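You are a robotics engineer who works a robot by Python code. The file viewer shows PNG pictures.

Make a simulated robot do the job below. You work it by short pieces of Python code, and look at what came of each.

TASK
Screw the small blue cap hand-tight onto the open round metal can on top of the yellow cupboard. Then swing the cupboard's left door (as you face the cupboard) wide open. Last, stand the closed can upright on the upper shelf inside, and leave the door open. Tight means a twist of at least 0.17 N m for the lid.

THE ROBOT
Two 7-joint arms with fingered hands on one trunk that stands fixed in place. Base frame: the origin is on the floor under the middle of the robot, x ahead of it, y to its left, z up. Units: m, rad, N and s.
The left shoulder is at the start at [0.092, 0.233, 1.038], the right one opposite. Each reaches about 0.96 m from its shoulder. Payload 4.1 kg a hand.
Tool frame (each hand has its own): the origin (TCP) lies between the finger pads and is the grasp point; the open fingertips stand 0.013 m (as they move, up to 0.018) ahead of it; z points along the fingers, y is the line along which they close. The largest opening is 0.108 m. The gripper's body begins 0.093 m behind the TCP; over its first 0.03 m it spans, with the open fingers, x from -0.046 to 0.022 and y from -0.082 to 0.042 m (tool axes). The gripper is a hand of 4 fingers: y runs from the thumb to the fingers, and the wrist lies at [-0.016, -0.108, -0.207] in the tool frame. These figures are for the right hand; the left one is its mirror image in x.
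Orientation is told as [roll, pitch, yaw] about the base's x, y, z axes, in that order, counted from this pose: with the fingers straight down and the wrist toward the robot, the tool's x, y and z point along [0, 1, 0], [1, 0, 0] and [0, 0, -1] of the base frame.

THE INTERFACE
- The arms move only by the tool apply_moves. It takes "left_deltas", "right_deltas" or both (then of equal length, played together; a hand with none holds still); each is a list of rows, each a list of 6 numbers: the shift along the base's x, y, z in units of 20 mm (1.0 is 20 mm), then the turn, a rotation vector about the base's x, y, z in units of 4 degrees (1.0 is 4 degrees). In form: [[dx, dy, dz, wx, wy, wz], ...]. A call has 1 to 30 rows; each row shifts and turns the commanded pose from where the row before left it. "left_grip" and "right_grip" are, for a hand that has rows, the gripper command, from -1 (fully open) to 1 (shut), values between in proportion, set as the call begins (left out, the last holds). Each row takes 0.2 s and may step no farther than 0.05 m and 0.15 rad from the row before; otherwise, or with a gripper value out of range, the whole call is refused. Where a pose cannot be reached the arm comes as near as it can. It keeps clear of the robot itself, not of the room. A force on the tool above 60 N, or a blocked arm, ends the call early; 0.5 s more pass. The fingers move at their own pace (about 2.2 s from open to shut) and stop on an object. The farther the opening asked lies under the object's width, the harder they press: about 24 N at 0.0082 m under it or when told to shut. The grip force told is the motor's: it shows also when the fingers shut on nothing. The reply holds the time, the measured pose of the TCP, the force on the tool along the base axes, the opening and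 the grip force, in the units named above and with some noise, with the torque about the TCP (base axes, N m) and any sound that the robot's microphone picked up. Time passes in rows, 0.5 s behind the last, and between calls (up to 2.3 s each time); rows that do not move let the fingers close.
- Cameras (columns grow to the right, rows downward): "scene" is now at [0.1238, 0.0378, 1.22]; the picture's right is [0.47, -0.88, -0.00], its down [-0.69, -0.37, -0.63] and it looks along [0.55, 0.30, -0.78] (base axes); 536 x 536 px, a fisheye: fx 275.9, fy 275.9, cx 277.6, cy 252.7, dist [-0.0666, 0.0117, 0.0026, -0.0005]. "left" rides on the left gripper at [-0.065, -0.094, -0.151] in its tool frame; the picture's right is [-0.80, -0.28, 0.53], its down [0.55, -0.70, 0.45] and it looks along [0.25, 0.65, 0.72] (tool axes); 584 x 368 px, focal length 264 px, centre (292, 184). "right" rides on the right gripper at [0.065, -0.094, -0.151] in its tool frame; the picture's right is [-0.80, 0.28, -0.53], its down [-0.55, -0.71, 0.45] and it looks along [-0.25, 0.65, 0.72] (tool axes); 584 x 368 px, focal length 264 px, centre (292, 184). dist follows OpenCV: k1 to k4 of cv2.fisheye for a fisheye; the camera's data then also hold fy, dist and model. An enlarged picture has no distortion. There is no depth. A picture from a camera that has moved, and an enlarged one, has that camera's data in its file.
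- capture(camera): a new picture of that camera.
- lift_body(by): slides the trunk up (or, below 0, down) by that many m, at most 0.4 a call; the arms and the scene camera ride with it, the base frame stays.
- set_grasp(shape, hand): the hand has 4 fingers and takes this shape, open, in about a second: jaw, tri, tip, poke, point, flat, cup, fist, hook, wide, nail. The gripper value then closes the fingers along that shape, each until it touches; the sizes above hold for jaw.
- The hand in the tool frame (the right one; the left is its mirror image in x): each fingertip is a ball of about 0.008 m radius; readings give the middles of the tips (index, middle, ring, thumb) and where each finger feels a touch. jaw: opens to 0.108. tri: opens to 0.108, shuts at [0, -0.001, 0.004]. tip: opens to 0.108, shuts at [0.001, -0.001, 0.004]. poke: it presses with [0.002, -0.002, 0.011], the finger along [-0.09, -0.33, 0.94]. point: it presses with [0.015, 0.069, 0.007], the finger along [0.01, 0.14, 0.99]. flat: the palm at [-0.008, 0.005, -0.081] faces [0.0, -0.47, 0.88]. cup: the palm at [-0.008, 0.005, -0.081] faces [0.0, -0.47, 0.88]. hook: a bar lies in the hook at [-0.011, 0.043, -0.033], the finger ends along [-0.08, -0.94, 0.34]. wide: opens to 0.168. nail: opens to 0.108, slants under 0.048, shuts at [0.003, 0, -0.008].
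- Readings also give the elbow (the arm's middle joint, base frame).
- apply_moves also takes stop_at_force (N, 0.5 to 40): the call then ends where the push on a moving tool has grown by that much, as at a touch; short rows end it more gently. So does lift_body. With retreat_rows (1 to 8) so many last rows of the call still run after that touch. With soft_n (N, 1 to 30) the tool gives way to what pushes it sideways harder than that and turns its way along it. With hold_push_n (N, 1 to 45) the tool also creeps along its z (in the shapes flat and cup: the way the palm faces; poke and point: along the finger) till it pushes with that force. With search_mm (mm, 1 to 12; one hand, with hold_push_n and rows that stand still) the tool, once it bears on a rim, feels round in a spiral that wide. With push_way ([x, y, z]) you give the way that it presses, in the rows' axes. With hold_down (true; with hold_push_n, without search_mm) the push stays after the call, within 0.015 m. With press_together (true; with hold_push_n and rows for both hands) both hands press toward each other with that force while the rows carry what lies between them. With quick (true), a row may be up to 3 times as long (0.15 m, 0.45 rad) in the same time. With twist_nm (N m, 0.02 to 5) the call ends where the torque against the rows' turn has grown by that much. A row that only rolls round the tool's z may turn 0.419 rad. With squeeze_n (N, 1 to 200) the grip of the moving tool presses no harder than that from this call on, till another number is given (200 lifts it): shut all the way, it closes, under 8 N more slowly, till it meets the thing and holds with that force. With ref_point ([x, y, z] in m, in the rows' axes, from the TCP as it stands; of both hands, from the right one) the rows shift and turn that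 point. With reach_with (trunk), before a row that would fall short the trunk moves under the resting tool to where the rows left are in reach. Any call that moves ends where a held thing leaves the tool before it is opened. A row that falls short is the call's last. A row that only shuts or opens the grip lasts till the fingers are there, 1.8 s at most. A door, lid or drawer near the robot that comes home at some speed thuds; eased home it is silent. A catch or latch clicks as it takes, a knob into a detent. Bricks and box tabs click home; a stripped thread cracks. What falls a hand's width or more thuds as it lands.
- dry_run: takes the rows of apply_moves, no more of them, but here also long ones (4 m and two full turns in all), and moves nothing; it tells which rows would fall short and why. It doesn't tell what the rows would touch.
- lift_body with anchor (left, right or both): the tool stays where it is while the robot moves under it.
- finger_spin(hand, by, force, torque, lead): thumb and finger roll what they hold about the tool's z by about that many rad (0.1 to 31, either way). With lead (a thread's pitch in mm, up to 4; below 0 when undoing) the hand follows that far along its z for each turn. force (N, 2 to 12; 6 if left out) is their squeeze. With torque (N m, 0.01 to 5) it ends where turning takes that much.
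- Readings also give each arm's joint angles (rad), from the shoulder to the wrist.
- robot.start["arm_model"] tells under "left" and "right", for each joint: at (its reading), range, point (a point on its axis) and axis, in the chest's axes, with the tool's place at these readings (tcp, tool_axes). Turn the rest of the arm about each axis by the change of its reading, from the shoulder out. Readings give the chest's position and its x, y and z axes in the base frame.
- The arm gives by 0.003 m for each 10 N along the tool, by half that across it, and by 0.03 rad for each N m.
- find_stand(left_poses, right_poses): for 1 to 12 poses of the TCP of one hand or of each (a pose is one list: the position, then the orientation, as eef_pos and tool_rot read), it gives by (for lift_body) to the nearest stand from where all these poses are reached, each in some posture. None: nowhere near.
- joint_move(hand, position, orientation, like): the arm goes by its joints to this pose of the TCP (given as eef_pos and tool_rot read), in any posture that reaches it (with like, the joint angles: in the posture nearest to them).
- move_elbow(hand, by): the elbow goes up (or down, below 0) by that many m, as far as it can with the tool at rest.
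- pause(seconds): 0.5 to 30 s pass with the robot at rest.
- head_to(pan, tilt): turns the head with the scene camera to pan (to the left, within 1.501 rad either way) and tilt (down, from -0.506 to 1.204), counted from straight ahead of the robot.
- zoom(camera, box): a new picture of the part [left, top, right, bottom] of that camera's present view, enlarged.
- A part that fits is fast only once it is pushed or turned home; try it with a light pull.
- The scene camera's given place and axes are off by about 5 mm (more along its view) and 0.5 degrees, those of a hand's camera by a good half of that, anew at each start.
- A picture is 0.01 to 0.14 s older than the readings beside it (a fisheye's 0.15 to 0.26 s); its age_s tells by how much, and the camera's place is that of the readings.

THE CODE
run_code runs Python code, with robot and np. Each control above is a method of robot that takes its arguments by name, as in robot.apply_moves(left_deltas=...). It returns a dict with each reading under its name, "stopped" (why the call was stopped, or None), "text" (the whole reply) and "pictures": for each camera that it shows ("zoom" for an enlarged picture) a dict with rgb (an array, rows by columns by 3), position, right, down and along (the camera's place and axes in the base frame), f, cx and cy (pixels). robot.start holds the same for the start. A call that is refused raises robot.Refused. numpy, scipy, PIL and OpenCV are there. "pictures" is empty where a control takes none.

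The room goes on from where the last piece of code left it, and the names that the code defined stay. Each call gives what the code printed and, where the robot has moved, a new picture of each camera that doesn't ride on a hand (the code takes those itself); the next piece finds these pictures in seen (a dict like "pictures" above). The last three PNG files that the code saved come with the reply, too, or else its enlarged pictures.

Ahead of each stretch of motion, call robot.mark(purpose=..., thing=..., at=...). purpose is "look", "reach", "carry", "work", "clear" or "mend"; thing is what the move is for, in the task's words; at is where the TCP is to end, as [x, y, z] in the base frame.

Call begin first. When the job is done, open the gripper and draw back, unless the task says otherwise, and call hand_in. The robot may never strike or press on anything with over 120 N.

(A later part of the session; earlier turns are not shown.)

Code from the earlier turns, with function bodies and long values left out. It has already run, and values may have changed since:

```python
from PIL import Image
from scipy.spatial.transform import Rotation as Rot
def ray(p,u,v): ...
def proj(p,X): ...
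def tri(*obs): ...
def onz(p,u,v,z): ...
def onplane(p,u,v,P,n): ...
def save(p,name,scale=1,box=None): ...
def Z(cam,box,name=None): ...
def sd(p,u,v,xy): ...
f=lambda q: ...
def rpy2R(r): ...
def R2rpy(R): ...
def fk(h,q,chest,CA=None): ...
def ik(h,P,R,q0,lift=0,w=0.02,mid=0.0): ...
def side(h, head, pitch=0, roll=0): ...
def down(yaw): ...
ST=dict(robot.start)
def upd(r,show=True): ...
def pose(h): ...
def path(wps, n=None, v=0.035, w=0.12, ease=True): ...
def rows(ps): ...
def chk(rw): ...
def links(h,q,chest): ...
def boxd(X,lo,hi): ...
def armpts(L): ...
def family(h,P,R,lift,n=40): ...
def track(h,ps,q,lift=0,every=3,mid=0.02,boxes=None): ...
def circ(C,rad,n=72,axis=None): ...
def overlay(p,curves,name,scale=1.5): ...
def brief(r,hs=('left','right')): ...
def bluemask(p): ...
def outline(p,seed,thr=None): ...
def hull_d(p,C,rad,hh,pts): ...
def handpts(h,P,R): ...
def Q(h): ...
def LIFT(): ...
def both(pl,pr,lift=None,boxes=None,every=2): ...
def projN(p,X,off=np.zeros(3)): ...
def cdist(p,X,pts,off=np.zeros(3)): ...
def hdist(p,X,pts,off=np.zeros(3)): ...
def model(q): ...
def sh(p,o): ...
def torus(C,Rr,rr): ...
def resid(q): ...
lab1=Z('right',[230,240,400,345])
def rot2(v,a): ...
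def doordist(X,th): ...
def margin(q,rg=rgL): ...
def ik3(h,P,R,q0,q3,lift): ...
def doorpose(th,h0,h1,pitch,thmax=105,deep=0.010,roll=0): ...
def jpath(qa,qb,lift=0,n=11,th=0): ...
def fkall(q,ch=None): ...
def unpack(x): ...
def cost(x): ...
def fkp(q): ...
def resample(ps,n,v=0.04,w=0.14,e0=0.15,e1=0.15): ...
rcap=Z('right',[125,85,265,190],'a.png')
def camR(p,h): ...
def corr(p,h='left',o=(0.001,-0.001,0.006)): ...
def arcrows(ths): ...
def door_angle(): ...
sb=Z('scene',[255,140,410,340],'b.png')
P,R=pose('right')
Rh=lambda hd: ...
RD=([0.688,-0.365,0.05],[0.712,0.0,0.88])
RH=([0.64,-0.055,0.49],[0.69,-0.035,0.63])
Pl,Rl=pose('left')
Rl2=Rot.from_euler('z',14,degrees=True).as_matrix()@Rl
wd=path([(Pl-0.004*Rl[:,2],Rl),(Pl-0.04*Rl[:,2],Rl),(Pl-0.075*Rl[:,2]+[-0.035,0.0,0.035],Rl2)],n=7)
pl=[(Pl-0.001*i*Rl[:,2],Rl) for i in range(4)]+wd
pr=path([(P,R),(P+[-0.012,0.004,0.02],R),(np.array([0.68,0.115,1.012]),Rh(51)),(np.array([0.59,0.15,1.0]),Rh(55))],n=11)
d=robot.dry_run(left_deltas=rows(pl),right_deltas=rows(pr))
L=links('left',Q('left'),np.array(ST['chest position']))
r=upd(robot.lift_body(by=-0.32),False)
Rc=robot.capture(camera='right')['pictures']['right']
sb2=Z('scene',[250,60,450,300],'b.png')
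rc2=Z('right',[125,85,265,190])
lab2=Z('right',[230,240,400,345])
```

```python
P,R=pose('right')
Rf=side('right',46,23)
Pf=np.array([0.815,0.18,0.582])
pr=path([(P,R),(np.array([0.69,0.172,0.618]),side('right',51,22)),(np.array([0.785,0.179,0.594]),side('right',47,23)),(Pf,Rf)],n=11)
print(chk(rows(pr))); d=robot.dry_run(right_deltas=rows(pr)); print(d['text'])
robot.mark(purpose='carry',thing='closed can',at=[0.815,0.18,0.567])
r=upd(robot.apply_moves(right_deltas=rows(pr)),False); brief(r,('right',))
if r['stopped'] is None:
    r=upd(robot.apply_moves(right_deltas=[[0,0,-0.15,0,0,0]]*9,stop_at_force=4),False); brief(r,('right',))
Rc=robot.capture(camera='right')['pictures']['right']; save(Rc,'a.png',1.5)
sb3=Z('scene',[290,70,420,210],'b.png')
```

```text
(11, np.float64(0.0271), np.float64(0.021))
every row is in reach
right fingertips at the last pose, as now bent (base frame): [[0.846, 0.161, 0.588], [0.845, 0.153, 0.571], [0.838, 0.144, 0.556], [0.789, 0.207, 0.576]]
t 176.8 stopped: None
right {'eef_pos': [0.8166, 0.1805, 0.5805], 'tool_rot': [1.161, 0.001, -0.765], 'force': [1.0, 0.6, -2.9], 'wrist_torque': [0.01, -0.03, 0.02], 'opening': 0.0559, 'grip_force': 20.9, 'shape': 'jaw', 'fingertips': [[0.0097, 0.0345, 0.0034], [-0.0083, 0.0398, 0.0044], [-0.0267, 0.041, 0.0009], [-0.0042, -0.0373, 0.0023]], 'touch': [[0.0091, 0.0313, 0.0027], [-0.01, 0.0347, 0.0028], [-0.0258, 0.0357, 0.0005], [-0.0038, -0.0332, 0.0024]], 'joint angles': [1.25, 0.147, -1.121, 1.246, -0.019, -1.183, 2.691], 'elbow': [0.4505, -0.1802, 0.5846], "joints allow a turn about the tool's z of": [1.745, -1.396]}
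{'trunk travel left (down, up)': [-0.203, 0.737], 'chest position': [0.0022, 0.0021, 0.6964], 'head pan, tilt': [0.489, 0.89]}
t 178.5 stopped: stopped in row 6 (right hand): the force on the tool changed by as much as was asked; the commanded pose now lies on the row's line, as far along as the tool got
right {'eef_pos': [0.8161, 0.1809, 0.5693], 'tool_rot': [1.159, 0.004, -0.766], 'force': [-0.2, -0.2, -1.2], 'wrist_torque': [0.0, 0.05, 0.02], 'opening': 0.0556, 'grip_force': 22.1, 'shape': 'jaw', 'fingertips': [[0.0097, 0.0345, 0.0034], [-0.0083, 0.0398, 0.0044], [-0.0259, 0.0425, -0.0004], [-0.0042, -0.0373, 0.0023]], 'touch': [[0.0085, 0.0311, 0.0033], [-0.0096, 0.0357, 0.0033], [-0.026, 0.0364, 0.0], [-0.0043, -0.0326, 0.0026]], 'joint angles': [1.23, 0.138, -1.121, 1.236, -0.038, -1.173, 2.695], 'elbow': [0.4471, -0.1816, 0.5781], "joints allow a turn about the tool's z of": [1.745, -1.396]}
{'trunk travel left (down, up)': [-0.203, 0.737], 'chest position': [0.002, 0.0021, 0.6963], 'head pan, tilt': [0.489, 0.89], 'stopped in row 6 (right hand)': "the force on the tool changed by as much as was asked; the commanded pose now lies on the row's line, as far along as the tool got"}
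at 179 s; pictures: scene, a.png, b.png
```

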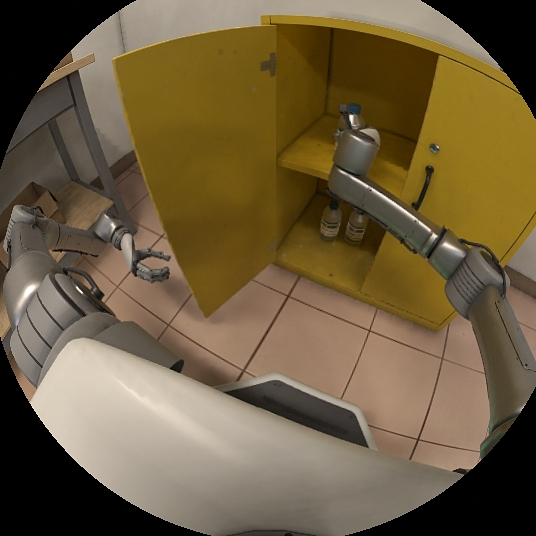

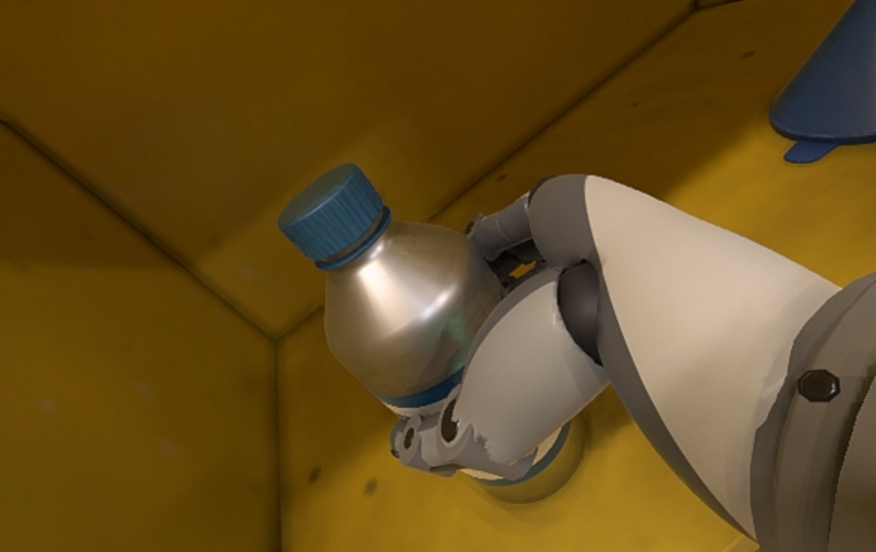

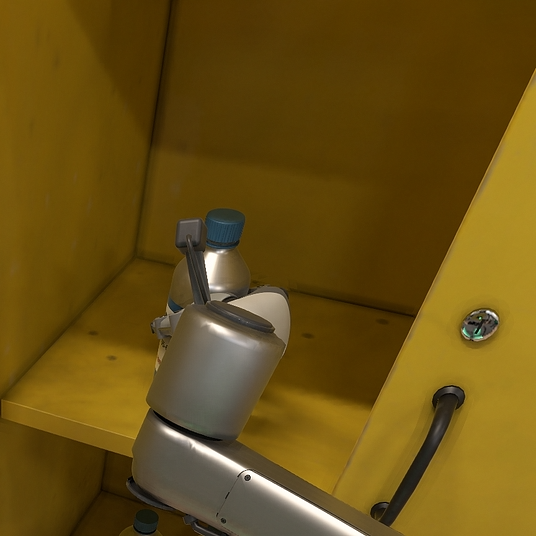

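```python
print('funnel',onz(Rc,790/1.5,158/1.5,0.48),onz(Rc,770/1.5,120/1.5,0.48))
P,R=pose('right'); canc=(P-0.004*R[:,2])[:2]
dirv=np.array([np.cos(np.radians(35)),np.sin(np.radians(35)),0])
pr=path([(P,R),(P-0.065*dirv+[0,0,0.008],side('right',42,23)),(np.array([0.67,0.135,0.595]),side('right',42,22)),(np.array([0.56,0.12,0.62]),side('right',46,20))],n=11)
tipsT=np.array(robot.start['right_fingertips'])
fine=resample(pr,60,e0=0,e1=0)
print('tip-can',min(np.linalg.norm((tipsT@R_.T+P_)[:,:2]-canc,axis=1).min() for P_,R_ in fine)-0.0354-0.008,'door/handle',[min(boxd(handpts('right',*b),*x).min() for b in fine).round(3) for x in(RD,RH)],chk(rows(pr)))
track('right',pr,Q('right'),LIFT(),every=4,boxes=(RD,RH))
print(robot.dry_run(right_deltas=rows(pr))['text'])
```

```text
funnel [ 0.8468 -0.0837  0.48  ] [ 0.8866 -0.1231  0.48  ]
tip-can 0.017597276864040723 door/handle [np.float64(0.036), np.float64(0.067)] (11, np.float64(0.0299), np.float64(0.035))
0 [0.816 0.181 0.569] [ 1.22  0.12 -1.1   1.22 -0.05 -1.17  2.68] 0.0 0.0 elb [ 0.45 -0.18  0.57] W5 [0.58 0.13 0.58] [0.125, 0.109]
4 [0.737 0.14  0.582] [ 1.05  0.15 -1.01  1.59 -0.2  -1.47  2.58] 0.0 0.0 elb [ 0.42 -0.21  0.52] W5 [0.5  0.11 0.59] [0.149, 0.144]
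8 [0.622 0.129 0.605] [ 0.9   0.09 -0.99  1.93 -0.37 -1.73  2.43] 0.0 0.0 elb [ 0.39 -0.2   0.47] W5 [0.38 0.1  0.61] [0.245, 0.217]
11 [0.56 0.12 0.62] [ 0.81  0.03 -1.    2.11 -0.47 -1.81  2.31] 0.0 0.0 elb [ 0.36 -0.19  0.44] W5 [0.32 0.09 0.62] [0.298, 0.263]
every row is in reach
right fingertips at the last pose, as now bent (base frame): [[0.59, 0.1, 0.628], [0.589, 0.092, 0.611], [0.584, 0.084, 0.596], [0.532, 0.146, 0.616]]
at 179 s; pictures: scene
```

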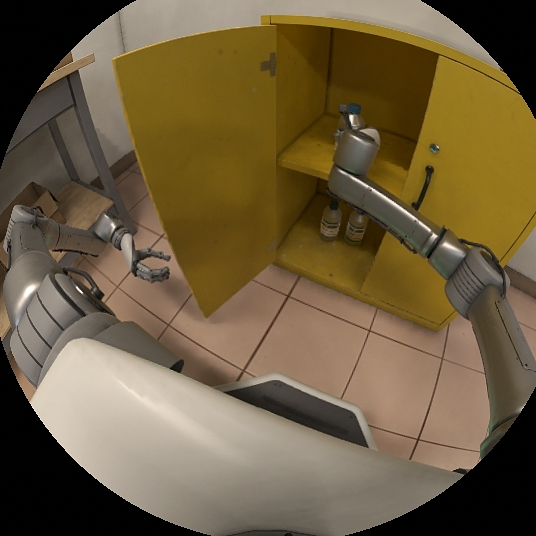

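```python
robot.mark(purpose='clear',thing='closed can',at=[0.56,0.12,0.62])
rw=[[0,0,-0.04,0,0,0]]+[[0]*6]*5+rows(pr)
r=upd(robot.apply_moves(right_deltas=rw,right_grip=-1.0),False); brief(r)
Rc=robot.capture(camera='right')['pictures']['right']; save(Rc,'a.png',1.5)
sb3=Z('scene',[290,70,420,210],'b.png')
zf=Z('right',[110,130,290,310],'c.png')
```

```text
t 183.9 stopped: None
left {'eef_pos': [0.3555, 0.5151, 0.2996], 'tool_rot': [1.128, 0.001, -2.479], 'force': [0.7, -0.4, 0.1], 'wrist_torque': [-0.02, -0.01, 0.01], 'opening': 0.0411, 'grip_force': 0.1, 'shape': 'jaw', 'fingertips': [[-0.008, 0.0274, 0.0036], [0.0093, 0.0279, 0.0038], [0.0274, 0.029, 0.0003], [0.0014, -0.0288, 0.0019]], 'joint angles': [0.134, 1.484, -1.14, 1.203, -0.211, 1.557, -0.773], 'elbow': [0.1072, 0.6162, 0.6378]}
right {'eef_pos': [0.5614, 0.1179, 0.6189], 'tool_rot': [1.223, -0.006, -0.763], 'force': [0.3, 0.0, 0.8], 'wrist_torque': [-0.01, 0.01, -0.03], 'opening': 0.1077, 'grip_force': 0.0, 'shape': 'jaw', 'fingertips': [[0.0091, 0.0584, 0.004], [-0.0086, 0.0618, 0.0048], [-0.0267, 0.0615, -0.0004], [-0.0072, -0.0613, 0.0019]], 'joint angles': [1.028, 0.225, -1.18, 2.171, -0.253, -1.915, 2.632], 'elbow': [0.4167, -0.2343, 0.5115], "joints allow a turn about the tool's z of": [0.349, -4.712]}
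{'trunk travel left (down, up)': [-0.203, 0.737], 'chest position': [0.0015, 0.0018, 0.6962], 'head pan, tilt': [0.489, 0.89]}
at 184 s; pictures: scene, a.png, b.png, c.png
```

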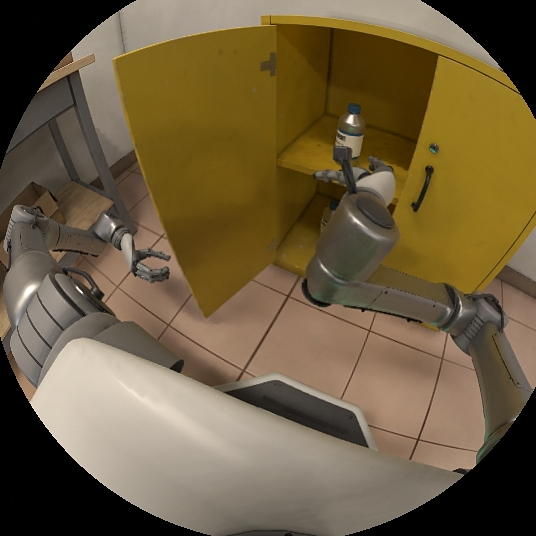

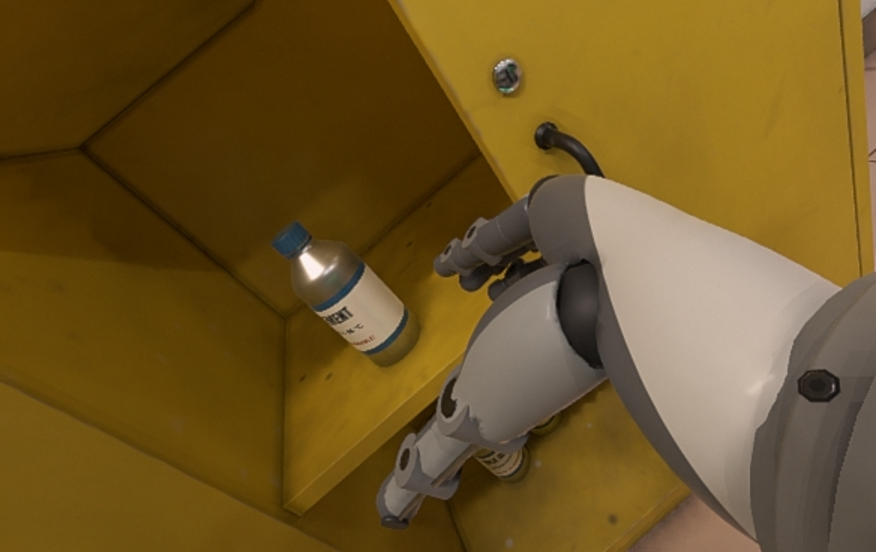

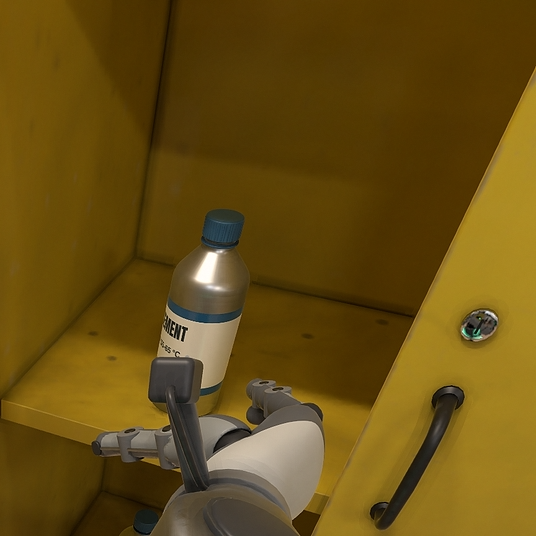

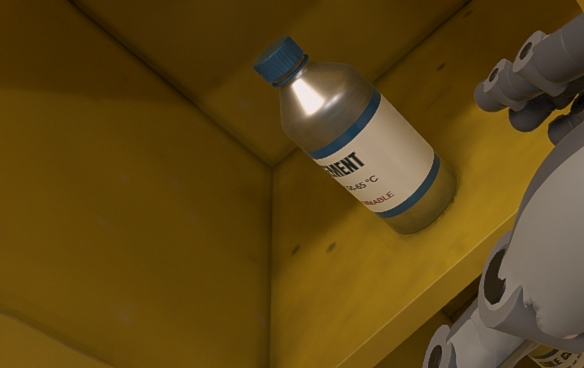

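```python
S=robot.capture(camera='scene')['pictures']['scene']
a=onz(S,113,59,0.877); print(a, np.degrees(np.arctan2(-(a[0]-0.69),-(a[1]-0.356))))
top=tri((sb3,225,215),(zf,273,53))[0]; print('cap top',top,[sd(zf,u,v,top[:2]).round(4) for u,v in((314,160),(383,218),(382,95),(437,155))])
```

```text
[0.3439 0.4299 0.877 ] 102.05102979079913
cap top [0.8566 0.1864 0.651 ] [np.float64(-0.0369), np.float64(-0.0349), np.float64(0.0435), np.float64(0.0421)]
at 184 s; pictures: none, as the robot has not moved
```

Request:
hand_in()

```text
Handed in.
```

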